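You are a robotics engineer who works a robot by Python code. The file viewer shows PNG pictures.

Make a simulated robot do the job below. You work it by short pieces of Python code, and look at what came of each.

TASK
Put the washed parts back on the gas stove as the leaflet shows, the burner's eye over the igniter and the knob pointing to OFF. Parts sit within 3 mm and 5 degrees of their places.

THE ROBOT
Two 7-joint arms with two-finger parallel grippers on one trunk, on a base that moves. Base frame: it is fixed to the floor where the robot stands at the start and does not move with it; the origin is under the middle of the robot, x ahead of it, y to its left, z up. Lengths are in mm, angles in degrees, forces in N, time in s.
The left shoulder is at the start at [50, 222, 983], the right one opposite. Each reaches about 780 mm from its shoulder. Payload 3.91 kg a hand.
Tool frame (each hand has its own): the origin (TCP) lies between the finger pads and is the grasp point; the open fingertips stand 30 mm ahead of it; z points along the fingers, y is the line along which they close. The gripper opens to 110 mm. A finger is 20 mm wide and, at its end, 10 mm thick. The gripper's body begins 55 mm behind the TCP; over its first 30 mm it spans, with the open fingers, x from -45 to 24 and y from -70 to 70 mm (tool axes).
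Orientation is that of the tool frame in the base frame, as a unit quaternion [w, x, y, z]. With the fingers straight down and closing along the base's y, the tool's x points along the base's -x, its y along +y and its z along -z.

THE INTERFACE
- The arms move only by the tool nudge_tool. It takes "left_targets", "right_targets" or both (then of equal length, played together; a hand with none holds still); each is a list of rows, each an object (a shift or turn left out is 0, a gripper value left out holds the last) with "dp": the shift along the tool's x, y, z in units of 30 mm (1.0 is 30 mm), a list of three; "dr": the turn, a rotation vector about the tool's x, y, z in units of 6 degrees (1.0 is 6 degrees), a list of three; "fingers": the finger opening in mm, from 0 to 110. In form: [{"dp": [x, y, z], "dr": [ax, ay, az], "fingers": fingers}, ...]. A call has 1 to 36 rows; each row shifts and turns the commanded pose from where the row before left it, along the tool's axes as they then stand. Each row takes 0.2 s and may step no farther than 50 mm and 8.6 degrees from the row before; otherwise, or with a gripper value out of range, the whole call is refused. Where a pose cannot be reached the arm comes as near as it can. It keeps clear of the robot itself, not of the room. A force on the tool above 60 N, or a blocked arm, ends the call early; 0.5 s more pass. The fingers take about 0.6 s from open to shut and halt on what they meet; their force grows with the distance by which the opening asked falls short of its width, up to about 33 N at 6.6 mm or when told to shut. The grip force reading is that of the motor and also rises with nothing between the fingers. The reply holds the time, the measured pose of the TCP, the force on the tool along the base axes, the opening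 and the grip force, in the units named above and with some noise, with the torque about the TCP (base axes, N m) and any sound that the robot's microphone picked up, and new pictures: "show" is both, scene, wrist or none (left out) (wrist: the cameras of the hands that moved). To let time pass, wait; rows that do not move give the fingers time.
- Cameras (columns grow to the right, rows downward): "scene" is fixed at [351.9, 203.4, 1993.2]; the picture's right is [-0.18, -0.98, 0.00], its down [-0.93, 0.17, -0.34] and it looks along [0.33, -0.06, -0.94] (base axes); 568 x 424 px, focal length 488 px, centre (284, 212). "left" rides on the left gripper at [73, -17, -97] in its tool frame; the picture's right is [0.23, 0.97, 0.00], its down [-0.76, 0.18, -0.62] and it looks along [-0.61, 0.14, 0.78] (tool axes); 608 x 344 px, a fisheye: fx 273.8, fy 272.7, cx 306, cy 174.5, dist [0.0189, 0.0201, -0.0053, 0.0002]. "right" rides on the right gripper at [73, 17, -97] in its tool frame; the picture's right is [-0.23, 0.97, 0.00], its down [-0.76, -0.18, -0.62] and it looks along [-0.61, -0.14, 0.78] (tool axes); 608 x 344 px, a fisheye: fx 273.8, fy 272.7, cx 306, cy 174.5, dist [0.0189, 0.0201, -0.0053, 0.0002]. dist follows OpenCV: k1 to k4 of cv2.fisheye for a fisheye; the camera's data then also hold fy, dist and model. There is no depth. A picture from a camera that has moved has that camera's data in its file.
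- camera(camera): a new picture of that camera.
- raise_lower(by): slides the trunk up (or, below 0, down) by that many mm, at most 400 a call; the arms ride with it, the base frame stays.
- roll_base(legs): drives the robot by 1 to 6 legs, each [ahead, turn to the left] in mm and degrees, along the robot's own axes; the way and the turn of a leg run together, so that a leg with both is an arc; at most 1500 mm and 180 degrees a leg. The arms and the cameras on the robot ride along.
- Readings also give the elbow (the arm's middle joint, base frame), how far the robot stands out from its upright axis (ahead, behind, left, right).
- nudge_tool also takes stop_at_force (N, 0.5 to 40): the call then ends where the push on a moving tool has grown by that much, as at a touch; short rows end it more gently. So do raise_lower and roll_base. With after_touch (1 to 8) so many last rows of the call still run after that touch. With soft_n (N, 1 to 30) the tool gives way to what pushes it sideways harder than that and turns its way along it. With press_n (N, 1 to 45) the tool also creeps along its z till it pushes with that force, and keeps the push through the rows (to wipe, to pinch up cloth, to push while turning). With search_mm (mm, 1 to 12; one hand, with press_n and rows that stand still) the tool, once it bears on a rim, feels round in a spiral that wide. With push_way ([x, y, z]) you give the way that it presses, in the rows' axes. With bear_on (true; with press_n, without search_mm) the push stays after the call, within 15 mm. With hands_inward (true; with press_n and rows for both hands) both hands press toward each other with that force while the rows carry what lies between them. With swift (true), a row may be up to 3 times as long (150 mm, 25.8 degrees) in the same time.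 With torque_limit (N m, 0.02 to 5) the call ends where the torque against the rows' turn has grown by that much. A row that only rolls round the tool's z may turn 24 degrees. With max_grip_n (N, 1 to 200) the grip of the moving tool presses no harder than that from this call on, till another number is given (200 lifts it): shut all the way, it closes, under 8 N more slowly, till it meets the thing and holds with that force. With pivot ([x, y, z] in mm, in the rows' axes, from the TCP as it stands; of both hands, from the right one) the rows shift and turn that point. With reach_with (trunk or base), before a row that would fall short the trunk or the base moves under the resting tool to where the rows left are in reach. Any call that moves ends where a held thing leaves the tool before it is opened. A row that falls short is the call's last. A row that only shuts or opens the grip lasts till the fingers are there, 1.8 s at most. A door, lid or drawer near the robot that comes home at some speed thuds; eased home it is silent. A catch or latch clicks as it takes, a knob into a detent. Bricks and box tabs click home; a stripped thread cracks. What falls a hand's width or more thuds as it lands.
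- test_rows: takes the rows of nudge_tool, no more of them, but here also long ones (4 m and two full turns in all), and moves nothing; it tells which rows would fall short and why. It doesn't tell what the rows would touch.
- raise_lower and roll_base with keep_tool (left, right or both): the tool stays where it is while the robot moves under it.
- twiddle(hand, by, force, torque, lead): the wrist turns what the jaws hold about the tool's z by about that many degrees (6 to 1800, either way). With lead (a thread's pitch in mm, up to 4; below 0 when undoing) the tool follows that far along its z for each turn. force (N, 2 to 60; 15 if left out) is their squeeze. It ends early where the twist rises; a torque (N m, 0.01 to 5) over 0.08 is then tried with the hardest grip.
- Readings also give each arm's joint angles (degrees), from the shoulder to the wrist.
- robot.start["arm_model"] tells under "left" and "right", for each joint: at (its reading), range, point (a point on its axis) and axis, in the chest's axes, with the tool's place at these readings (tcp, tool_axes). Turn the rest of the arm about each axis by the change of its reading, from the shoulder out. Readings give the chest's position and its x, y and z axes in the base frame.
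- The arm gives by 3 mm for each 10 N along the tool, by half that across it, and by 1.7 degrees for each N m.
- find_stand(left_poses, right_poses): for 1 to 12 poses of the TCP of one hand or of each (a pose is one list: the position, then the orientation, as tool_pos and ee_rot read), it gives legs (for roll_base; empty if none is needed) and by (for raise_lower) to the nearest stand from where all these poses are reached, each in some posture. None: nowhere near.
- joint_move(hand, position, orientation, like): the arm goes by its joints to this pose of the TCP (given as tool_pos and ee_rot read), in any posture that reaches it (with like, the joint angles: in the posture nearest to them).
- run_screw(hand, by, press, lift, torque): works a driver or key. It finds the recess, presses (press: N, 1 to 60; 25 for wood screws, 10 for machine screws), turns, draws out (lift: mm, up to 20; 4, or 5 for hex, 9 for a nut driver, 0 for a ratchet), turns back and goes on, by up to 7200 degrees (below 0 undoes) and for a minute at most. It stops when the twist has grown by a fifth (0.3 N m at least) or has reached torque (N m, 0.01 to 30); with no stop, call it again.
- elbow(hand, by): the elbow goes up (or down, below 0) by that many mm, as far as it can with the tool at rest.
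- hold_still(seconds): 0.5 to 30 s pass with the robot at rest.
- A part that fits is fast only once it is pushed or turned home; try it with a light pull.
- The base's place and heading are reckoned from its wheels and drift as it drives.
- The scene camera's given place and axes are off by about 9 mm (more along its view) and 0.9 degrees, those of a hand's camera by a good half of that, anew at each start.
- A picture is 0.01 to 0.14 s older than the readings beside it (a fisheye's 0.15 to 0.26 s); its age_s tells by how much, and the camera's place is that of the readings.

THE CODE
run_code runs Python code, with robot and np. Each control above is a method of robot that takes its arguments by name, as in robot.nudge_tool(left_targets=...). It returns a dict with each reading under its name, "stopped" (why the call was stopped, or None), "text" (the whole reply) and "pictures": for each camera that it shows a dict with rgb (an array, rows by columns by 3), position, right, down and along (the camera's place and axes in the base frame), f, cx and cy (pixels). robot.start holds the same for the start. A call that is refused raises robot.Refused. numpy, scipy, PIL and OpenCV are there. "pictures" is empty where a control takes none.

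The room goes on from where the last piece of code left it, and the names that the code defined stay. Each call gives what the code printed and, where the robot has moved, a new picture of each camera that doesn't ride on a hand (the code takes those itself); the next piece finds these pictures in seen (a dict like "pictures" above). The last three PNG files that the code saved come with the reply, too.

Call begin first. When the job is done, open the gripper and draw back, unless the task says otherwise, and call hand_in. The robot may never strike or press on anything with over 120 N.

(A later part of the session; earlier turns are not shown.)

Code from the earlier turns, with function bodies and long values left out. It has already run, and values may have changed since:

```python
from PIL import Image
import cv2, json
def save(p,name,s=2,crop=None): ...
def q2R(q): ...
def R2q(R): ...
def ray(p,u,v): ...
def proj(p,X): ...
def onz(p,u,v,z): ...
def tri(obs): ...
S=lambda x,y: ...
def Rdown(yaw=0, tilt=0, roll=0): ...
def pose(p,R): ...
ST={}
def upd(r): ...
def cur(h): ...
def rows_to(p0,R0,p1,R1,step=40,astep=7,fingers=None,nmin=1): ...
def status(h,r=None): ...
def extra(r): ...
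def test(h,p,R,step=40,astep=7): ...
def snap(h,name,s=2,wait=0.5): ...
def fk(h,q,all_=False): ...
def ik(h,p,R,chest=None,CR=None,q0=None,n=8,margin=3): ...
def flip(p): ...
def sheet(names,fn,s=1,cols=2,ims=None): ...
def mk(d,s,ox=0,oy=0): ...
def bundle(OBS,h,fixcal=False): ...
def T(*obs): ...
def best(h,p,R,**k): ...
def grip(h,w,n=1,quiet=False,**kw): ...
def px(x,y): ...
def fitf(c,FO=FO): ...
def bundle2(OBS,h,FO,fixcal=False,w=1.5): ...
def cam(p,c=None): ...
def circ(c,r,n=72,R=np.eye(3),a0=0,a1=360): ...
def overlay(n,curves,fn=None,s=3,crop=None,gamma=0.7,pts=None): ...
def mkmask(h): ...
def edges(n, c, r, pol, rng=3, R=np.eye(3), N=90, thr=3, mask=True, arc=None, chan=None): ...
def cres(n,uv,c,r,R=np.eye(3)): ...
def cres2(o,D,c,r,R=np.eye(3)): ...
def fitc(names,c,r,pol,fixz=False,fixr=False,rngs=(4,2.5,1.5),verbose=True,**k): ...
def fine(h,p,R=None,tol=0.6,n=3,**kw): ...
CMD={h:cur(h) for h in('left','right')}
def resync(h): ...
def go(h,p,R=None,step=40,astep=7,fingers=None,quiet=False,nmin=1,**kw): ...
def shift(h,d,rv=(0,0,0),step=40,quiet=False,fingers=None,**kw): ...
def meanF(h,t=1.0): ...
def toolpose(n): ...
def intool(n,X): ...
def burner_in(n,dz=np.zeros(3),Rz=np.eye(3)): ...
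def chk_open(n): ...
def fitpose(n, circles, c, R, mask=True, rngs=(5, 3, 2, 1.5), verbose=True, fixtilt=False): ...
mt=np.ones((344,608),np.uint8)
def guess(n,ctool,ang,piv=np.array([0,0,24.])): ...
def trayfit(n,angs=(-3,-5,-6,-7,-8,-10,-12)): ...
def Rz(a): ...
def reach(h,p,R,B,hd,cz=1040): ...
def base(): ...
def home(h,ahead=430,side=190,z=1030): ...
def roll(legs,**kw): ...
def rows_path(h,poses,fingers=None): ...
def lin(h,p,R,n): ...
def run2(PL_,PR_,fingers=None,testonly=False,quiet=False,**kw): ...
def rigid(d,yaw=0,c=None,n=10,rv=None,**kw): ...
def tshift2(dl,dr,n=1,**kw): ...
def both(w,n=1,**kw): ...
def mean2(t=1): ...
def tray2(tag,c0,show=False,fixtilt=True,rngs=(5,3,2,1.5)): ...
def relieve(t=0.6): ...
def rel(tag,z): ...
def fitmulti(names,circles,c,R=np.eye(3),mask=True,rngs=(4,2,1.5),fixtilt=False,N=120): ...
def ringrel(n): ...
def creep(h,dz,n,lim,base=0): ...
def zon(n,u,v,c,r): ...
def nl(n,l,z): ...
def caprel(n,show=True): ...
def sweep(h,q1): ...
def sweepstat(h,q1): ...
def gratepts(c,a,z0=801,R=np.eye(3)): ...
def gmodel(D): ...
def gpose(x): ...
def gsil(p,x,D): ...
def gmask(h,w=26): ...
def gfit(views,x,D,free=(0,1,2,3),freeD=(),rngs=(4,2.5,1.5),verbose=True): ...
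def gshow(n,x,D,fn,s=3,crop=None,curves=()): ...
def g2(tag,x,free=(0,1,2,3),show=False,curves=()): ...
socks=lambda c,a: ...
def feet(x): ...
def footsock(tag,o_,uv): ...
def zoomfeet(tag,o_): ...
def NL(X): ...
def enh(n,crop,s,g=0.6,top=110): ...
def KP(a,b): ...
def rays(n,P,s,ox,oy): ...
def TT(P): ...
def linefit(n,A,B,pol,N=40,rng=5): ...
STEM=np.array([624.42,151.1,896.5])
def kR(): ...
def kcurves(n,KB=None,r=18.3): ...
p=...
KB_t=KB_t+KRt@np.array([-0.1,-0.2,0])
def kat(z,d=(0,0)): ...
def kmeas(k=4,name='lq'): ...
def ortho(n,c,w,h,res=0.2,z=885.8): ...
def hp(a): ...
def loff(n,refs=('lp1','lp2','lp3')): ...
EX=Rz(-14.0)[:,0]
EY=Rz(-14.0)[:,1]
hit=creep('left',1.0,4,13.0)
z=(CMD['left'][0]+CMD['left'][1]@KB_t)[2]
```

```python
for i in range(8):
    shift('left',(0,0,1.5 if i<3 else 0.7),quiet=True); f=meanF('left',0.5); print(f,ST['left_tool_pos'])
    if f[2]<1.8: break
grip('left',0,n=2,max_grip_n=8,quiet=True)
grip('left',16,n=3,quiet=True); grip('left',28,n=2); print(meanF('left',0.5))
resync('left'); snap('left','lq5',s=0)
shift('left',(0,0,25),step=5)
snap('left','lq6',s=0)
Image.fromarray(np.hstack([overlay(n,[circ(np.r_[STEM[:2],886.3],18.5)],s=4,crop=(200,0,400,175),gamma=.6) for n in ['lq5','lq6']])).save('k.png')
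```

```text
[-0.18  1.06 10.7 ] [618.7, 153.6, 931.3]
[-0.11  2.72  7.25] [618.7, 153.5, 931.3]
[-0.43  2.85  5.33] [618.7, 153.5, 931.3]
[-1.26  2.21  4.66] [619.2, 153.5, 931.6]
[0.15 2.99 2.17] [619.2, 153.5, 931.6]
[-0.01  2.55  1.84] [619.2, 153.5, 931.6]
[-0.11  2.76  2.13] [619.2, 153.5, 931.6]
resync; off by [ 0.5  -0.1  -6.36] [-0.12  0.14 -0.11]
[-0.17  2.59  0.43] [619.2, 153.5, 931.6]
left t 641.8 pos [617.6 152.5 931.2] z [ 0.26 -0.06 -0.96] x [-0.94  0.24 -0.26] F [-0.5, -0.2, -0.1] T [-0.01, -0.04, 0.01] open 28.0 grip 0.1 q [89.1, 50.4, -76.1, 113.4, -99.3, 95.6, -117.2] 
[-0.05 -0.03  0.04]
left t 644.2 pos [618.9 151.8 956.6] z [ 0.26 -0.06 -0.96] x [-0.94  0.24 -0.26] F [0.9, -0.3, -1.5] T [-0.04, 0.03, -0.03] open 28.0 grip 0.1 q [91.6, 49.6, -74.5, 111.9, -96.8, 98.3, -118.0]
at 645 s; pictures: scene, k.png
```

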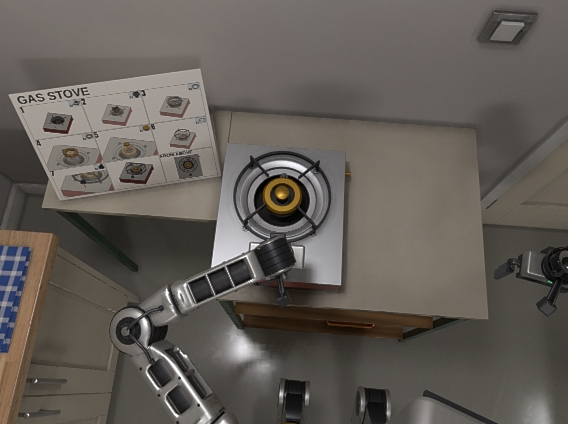

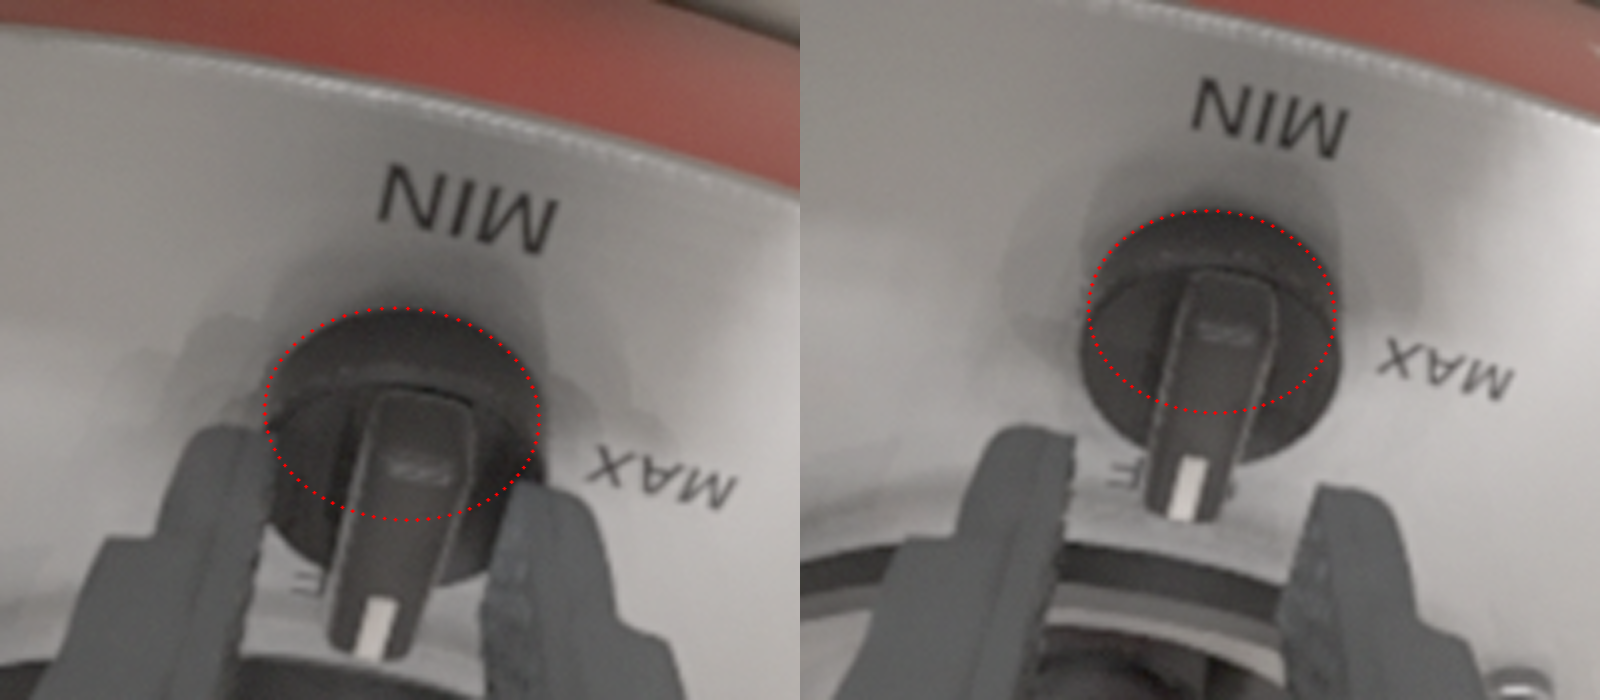

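```python
shift('left',(0,0,35),step=10,fingers=110,quiet=True)
go('left',nl(590,303,1000),Rdown(-14,-8,0),step=15,astep=4); snap('left','lf0',s=0)
go('left',nl(590,250,1000),Rdown(-14,-8,0),step=15,astep=4); snap('left','lf1',s=0)
go('left',nl(590,355,1000),Rdown(-14,-8,0),step=15,astep=4); snap('left','lf2',s=0)
go('left',nl(690,310,1040),Rdown(-14,-20,0),step=15,astep=4); snap('left','lf3',s=0)
sheet(['lf0','lf1','lf2','lf3'],'k2.png',1.3)
def ortho2(n,z,c=(0,0),w=70,h=70,res=.125):
    return np.clip((ortho(n,c,w,h,res,z)/170).clip(0)**.6*255,0,255).astype(np.uint8)
Image.fromarray(np.hstack([ortho2(n,912.5) for n in ['lf0','lf1','lf2']])).save('k.png')
```

```text
left t 647.6 pos [ 648.2  147.  1000.7] z [-0.14  0.03 -0.99] x [-0.96  0.24  0.14] F [0.3, 1.1, 0.2] T [0.03, 0.0, 0.03] open 109.8 grip 0.0 q [104.4, 36.1, -85.1, 78.5, -74.8, 110.9, -132.3] 
left t 649.3 pos [634.4  93.  999.2] z [-0.13  0.03 -0.99] x [-0.96  0.24  0.14] F [0.2, -0.3, -0.8] T [0.0, 0.0, 0.0] open 109.8 grip 0.1 q [109.5, 28.5, -92.8, 76.1, -68.5, 105.5, -128.4] 
left t 651.7 pos [ 660.9  196.8 1000.1] z [-0.13  0.03 -0.99] x [-0.96  0.24  0.14] F [-0.1, 0.0, 1.4] T [-0.01, 0.0, -0.03] open 109.8 grip 0.1 q [112.5, 42.2, -97.6, 78.7, -70.0, 106.8, -140.4] 
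resync; off by [-20.04  21.24  -9.8 ] [ 0.4  -3.26  0.23]
left t 654.3 pos [ 725.6  148.6 1030.2] z [-0.28  0.06 -0.96] x [-0.93  0.24  0.29] F [-0.8, -0.7, 0.0] T [-0.03, 0.01, -0.02] open 109.8 grip 0.1 q [114.8, 7.0, -140.5, 20.9, -35.7, 115.3, -171.1]
at 655 s; pictures: scene, k2.png, k.png
```

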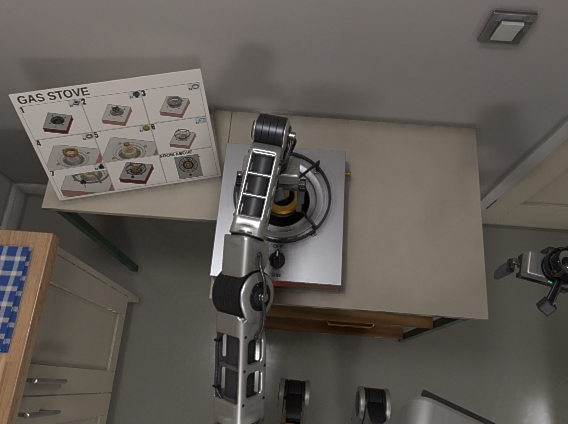

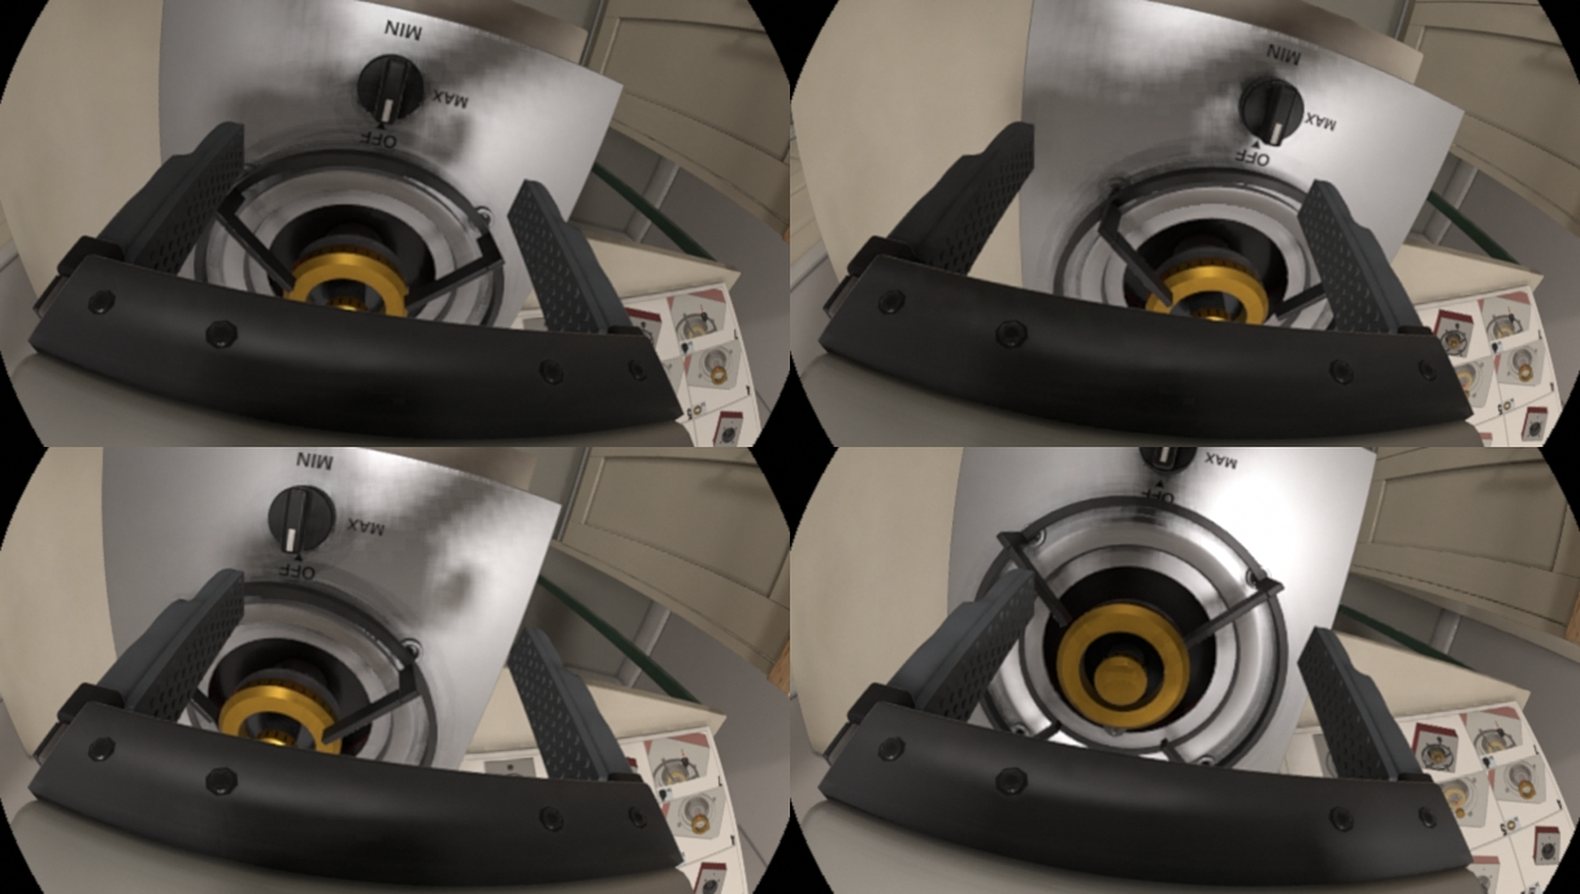

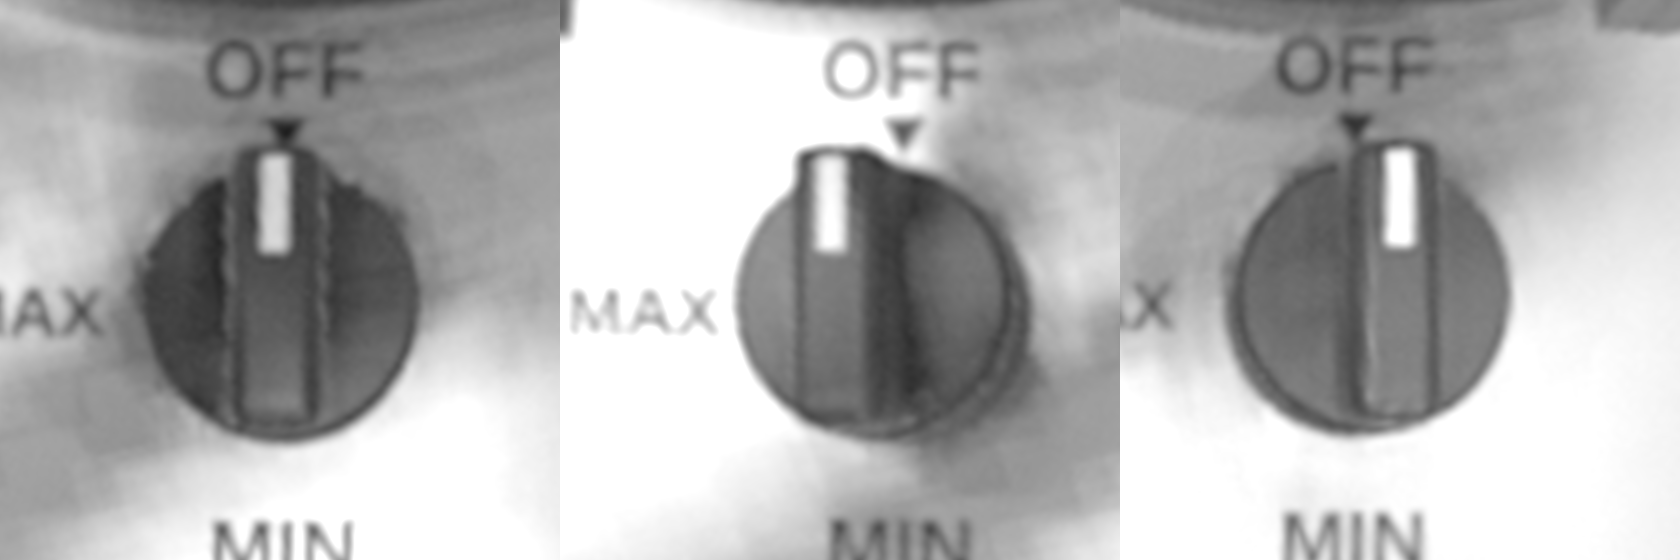

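```python
def cen(n,X,w,bright):
    p=cam(n); g=p['rgb'].astype(float).mean(2); u=proj(p,X)
    for it in range(4):
        x0,y0=int(round(u[0])),int(round(u[1])); W=g[y0-w[1]:y0+w[1]+1,x0-w[0]:x0+w[0]+1]
        W=np.clip(W-(W.max()+np.percentile(W,20))/2,0,None) if bright else np.clip((np.percentile(W,75)+W.min())/2-W,0,None)
        yy,xx=np.mgrid[y0-w[1]:y0+w[1]+1,x0-w[0]:x0+w[0]+1]; u=np.array([(W*xx).sum(),(W*yy).sum()])/W.sum()
    return (p,u[0],u[1])
mk,e=tri([cen(n,np.r_[STEM[:2],913.5]+10*EX,(4,9),True) for n in ['lf0','lf1','lf2']]); print('mark',mk,np.round(e,1),'along,left',(mk-STEM)@EX,(mk-STEM)@EY)
mn,e=tri([cen(n,np.r_[STEM[:2],886]-43*EX,(17,8),False) for n in ['lf0','lf1','lf2']]); print('MIN',mn,np.round(e,1),(mn-STEM)@EX,(mn-STEM)@EY)
mx,e=tri([cen(n,np.r_[STEM[:2],886]+45*EY,(11,7),False) for n in ['lf0','lf2']]); print('MAX',mx,np.round(e,1))
mt,e=tri([cen(n,np.array([1043,172.7,827.5]),w,True) for n,w in [('ln0',(4,9)),('lnA',(8,7)),('ln3',(5,11))]]); print('mark on table',mt,np.round(e,1))
print(NL(np.array(ST['left_elbow'])))
go('left',nl(600,340,1030),Rdown(-14,-3,0),step=15,astep=4); print(NL(np.array(ST['left_elbow'])))
go('left',nl(440,420,1020),Rdown(-14,0,0),step=20,astep=4); print(NL(np.array(ST['left_elbow'])))
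p=snap('scene','scF',s=0); save(p,'k.png',5,crop=(180,100,400,320))
```

```text
mark [633.39 149.56 915.75] [0.4 0.2 0.2] along,left 9.071449286300808 0.6793464012366001
Traceback (most recent call last):
  File "code130", line 9, in <module>
    mn,e=tri([cen(n,np.r_[STEM[:2],886]-43*EX,(17,8),False) for n in ['lf0','lf1','lf2']]); print('MIN',mn,np.round(e,1),(mn-STEM)@EX,(mn-STEM)@EY)
              ~~~^^^^^^^^^^^^^^^^^^^^^^^^^^^^^^^^^^^^^^^^^^
  File "code130", line 5, in cen
    W=np.clip(W-(W.max()+np.percentile(W,20))/2,0,None) if bright else np.clip((np.percentile(W,75)+W.min())/2-W,0,None)
                                                                                ~~~~~~~~~~~~~^^^^^^
IndexError: index -1 is out of bounds for axis 0 with size 0
at 655 s; pictures: none, as the robot has not moved
```

```python
of,e=tri([cen(n,np.r_[STEM[:2],886]+35*EX,(16,5),False) for n in ['lf0','lf1','lf2']]); print('OFF',of,np.round(e,1),(of-STEM)@EX,(of-STEM)@EY)
mt,e=tri([cen(n,np.array([1043,172.7,827.5]),w,True) for n,w in [('ln0',(4,9)),('lnA',(8,7)),('ln3',(5,11))]]); print('mark on table',mt,np.round(e,1))
# plane sweep between lf1 and lf2 for the plate lettering and the knob mark
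def sweep(c,w,h,zs,a='lf1',b='lf2'):
    out=[]
    for z in zs:
        A=hp(ortho(a,c,w,h,.2,z)); B=hp(ortho(b,c,w,h+4,.2,z)); out.append(cv2.matchTemplate(B,A,cv2.TM_CCOEFF_NORMED).max())
    return zs[int(np.argmax(out))],round(float(max(out)),2)
print('OFF z',sweep((35,0),28,10,np.arange(880,895,.25)),'MIN z',sweep((-40,0),28,10,np.arange(880,895,.25)),'mark z',sweep((10,0),8,16,np.arange(905,922,.25)))
print(NL(np.array(ST['left_elbow'])))
go('left',nl(600,340,1030),Rdown(-14,-3,0),step=15,astep=4); print(NL(np.array(ST['left_elbow'])))
go('left',nl(440,420,1020),Rdown(-14,0,0),step=20,astep=4); print(NL(np.array(ST['left_elbow'])))
p=snap('scene','scF',s=0); save(p,'k.png',5,crop=(180,100,400,320))
```

```text
OFF [665.12 139.35 861.99] [3.  2.5 1.7] 42.33709153695106 -1.5577071728185221
mark on table [1040.83  172.45  831.95] [0.5 0.5 0.2]
OFF z (np.float64(885.5), 0.88) MIN z (np.float64(885.5), 0.83) mark z (np.float64(914.5), 0.84)
[ 441.1  351.5 1155.2]
left t 656.2 pos [ 666.1  177.1 1030. ] z [-0.05  0.02 -1.  ] x [-0.97  0.24  0.06] F [0.1, -1.0, -0.8] T [0.0, -0.01, 0.01] open 109.8 grip 0.1 q [134.4, 32.9, -129.2, 77.4, -51.2, 91.3, -147.2] 
[ 356.2  479.  1213.6]
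left t 658.5 pos [ 534.7  293.6 1021.2] z [ 0.  0. -1.] x [-0.97  0.24 -0.  ] F [0.9, -0.2, 0.3] T [0.02, -0.01, 0.02] open 109.8 grip 0.0 q [149.4, 70.0, -122.8, 117.6, -63.0, 103.0, -133.5] 
[ 237.7  608.4 1136.2]
at 659 s; pictures: scene, k.png
```

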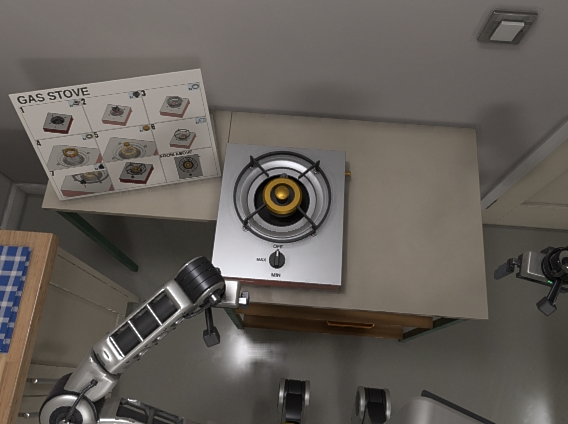

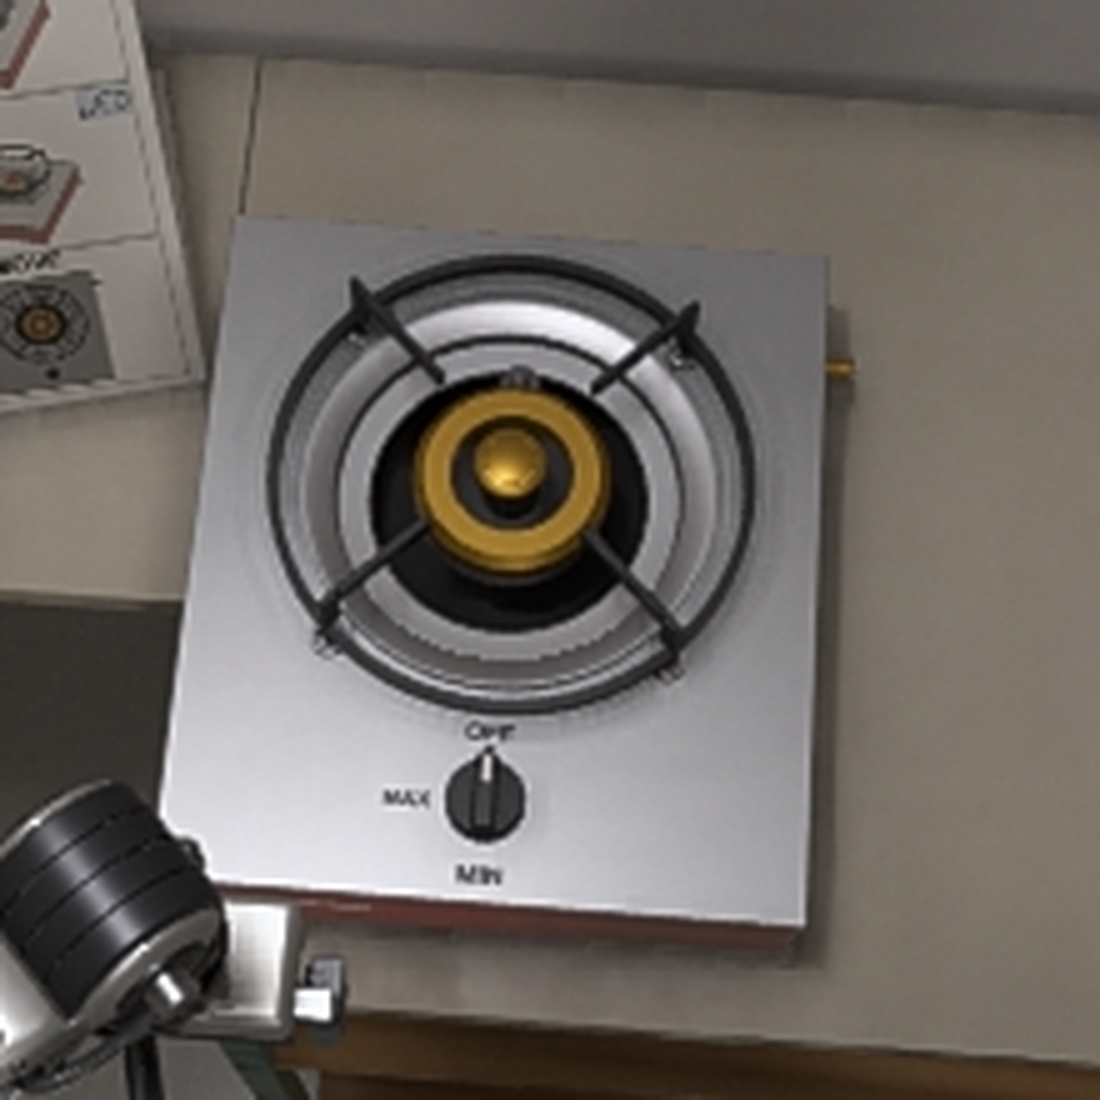

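```python
a=robot.start['pictures']['scene']['rgb']; r=robot.hold_still(seconds=2); upd(r); b=snap('scene','scG',s=0)['rgb']
save(np.hstack([a,b]),'k.png',1.5)
print(ST['left_opening'],ST['right_opening'],NL(cur('left')[0]),NL(cur('right')[0]),ST['left_ft_force'],ST['right_ft_force'])
for nm,(x0,y0,x1,y1) in {'leaflet':(15,70,200,190),'stove front right':(300,255,355,298),'stove back':(215,135,355,156),'switch':(475,5,545,50)}.items():
    A=a[y0:y1,x0:x1].mean(2).astype(np.float32);B=b[y0-4:y1+4,x0-4:x1+4].mean(2).astype(np.float32); m=cv2.matchTemplate(B,A,cv2.TM_CCOEFF_NORMED); k=np.unravel_index(m.argmax(),m.shape); print(nm,np.array(k)-4,m.max().round(2))
```

```text
109.8 109.7 [ 444.4  418.  1020.9] [ 543.5 -231.8  988.9] [-0.3, 0.0, 0.9] [-0.2, -0.5, 0.7]
leaflet [0 0] 0.99
stove front right [4 0] 0.36
stove back [-4  0] 0.48
switch [0 0] 1.0
at 661 s; pictures: scene, k.png
```

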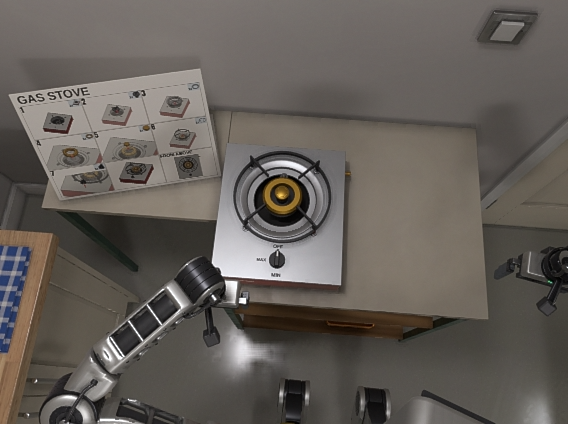

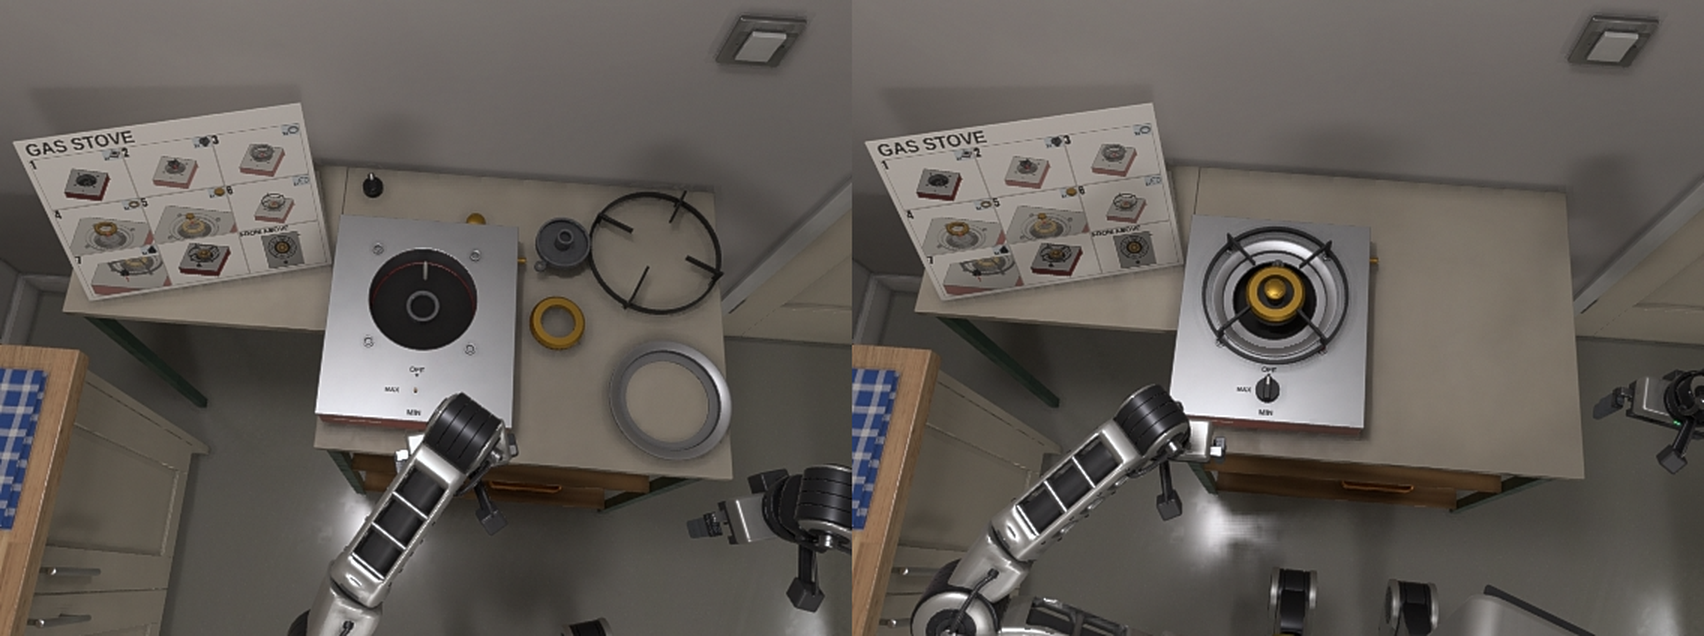

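Request:
hand_in()

```text
Handed in.
```

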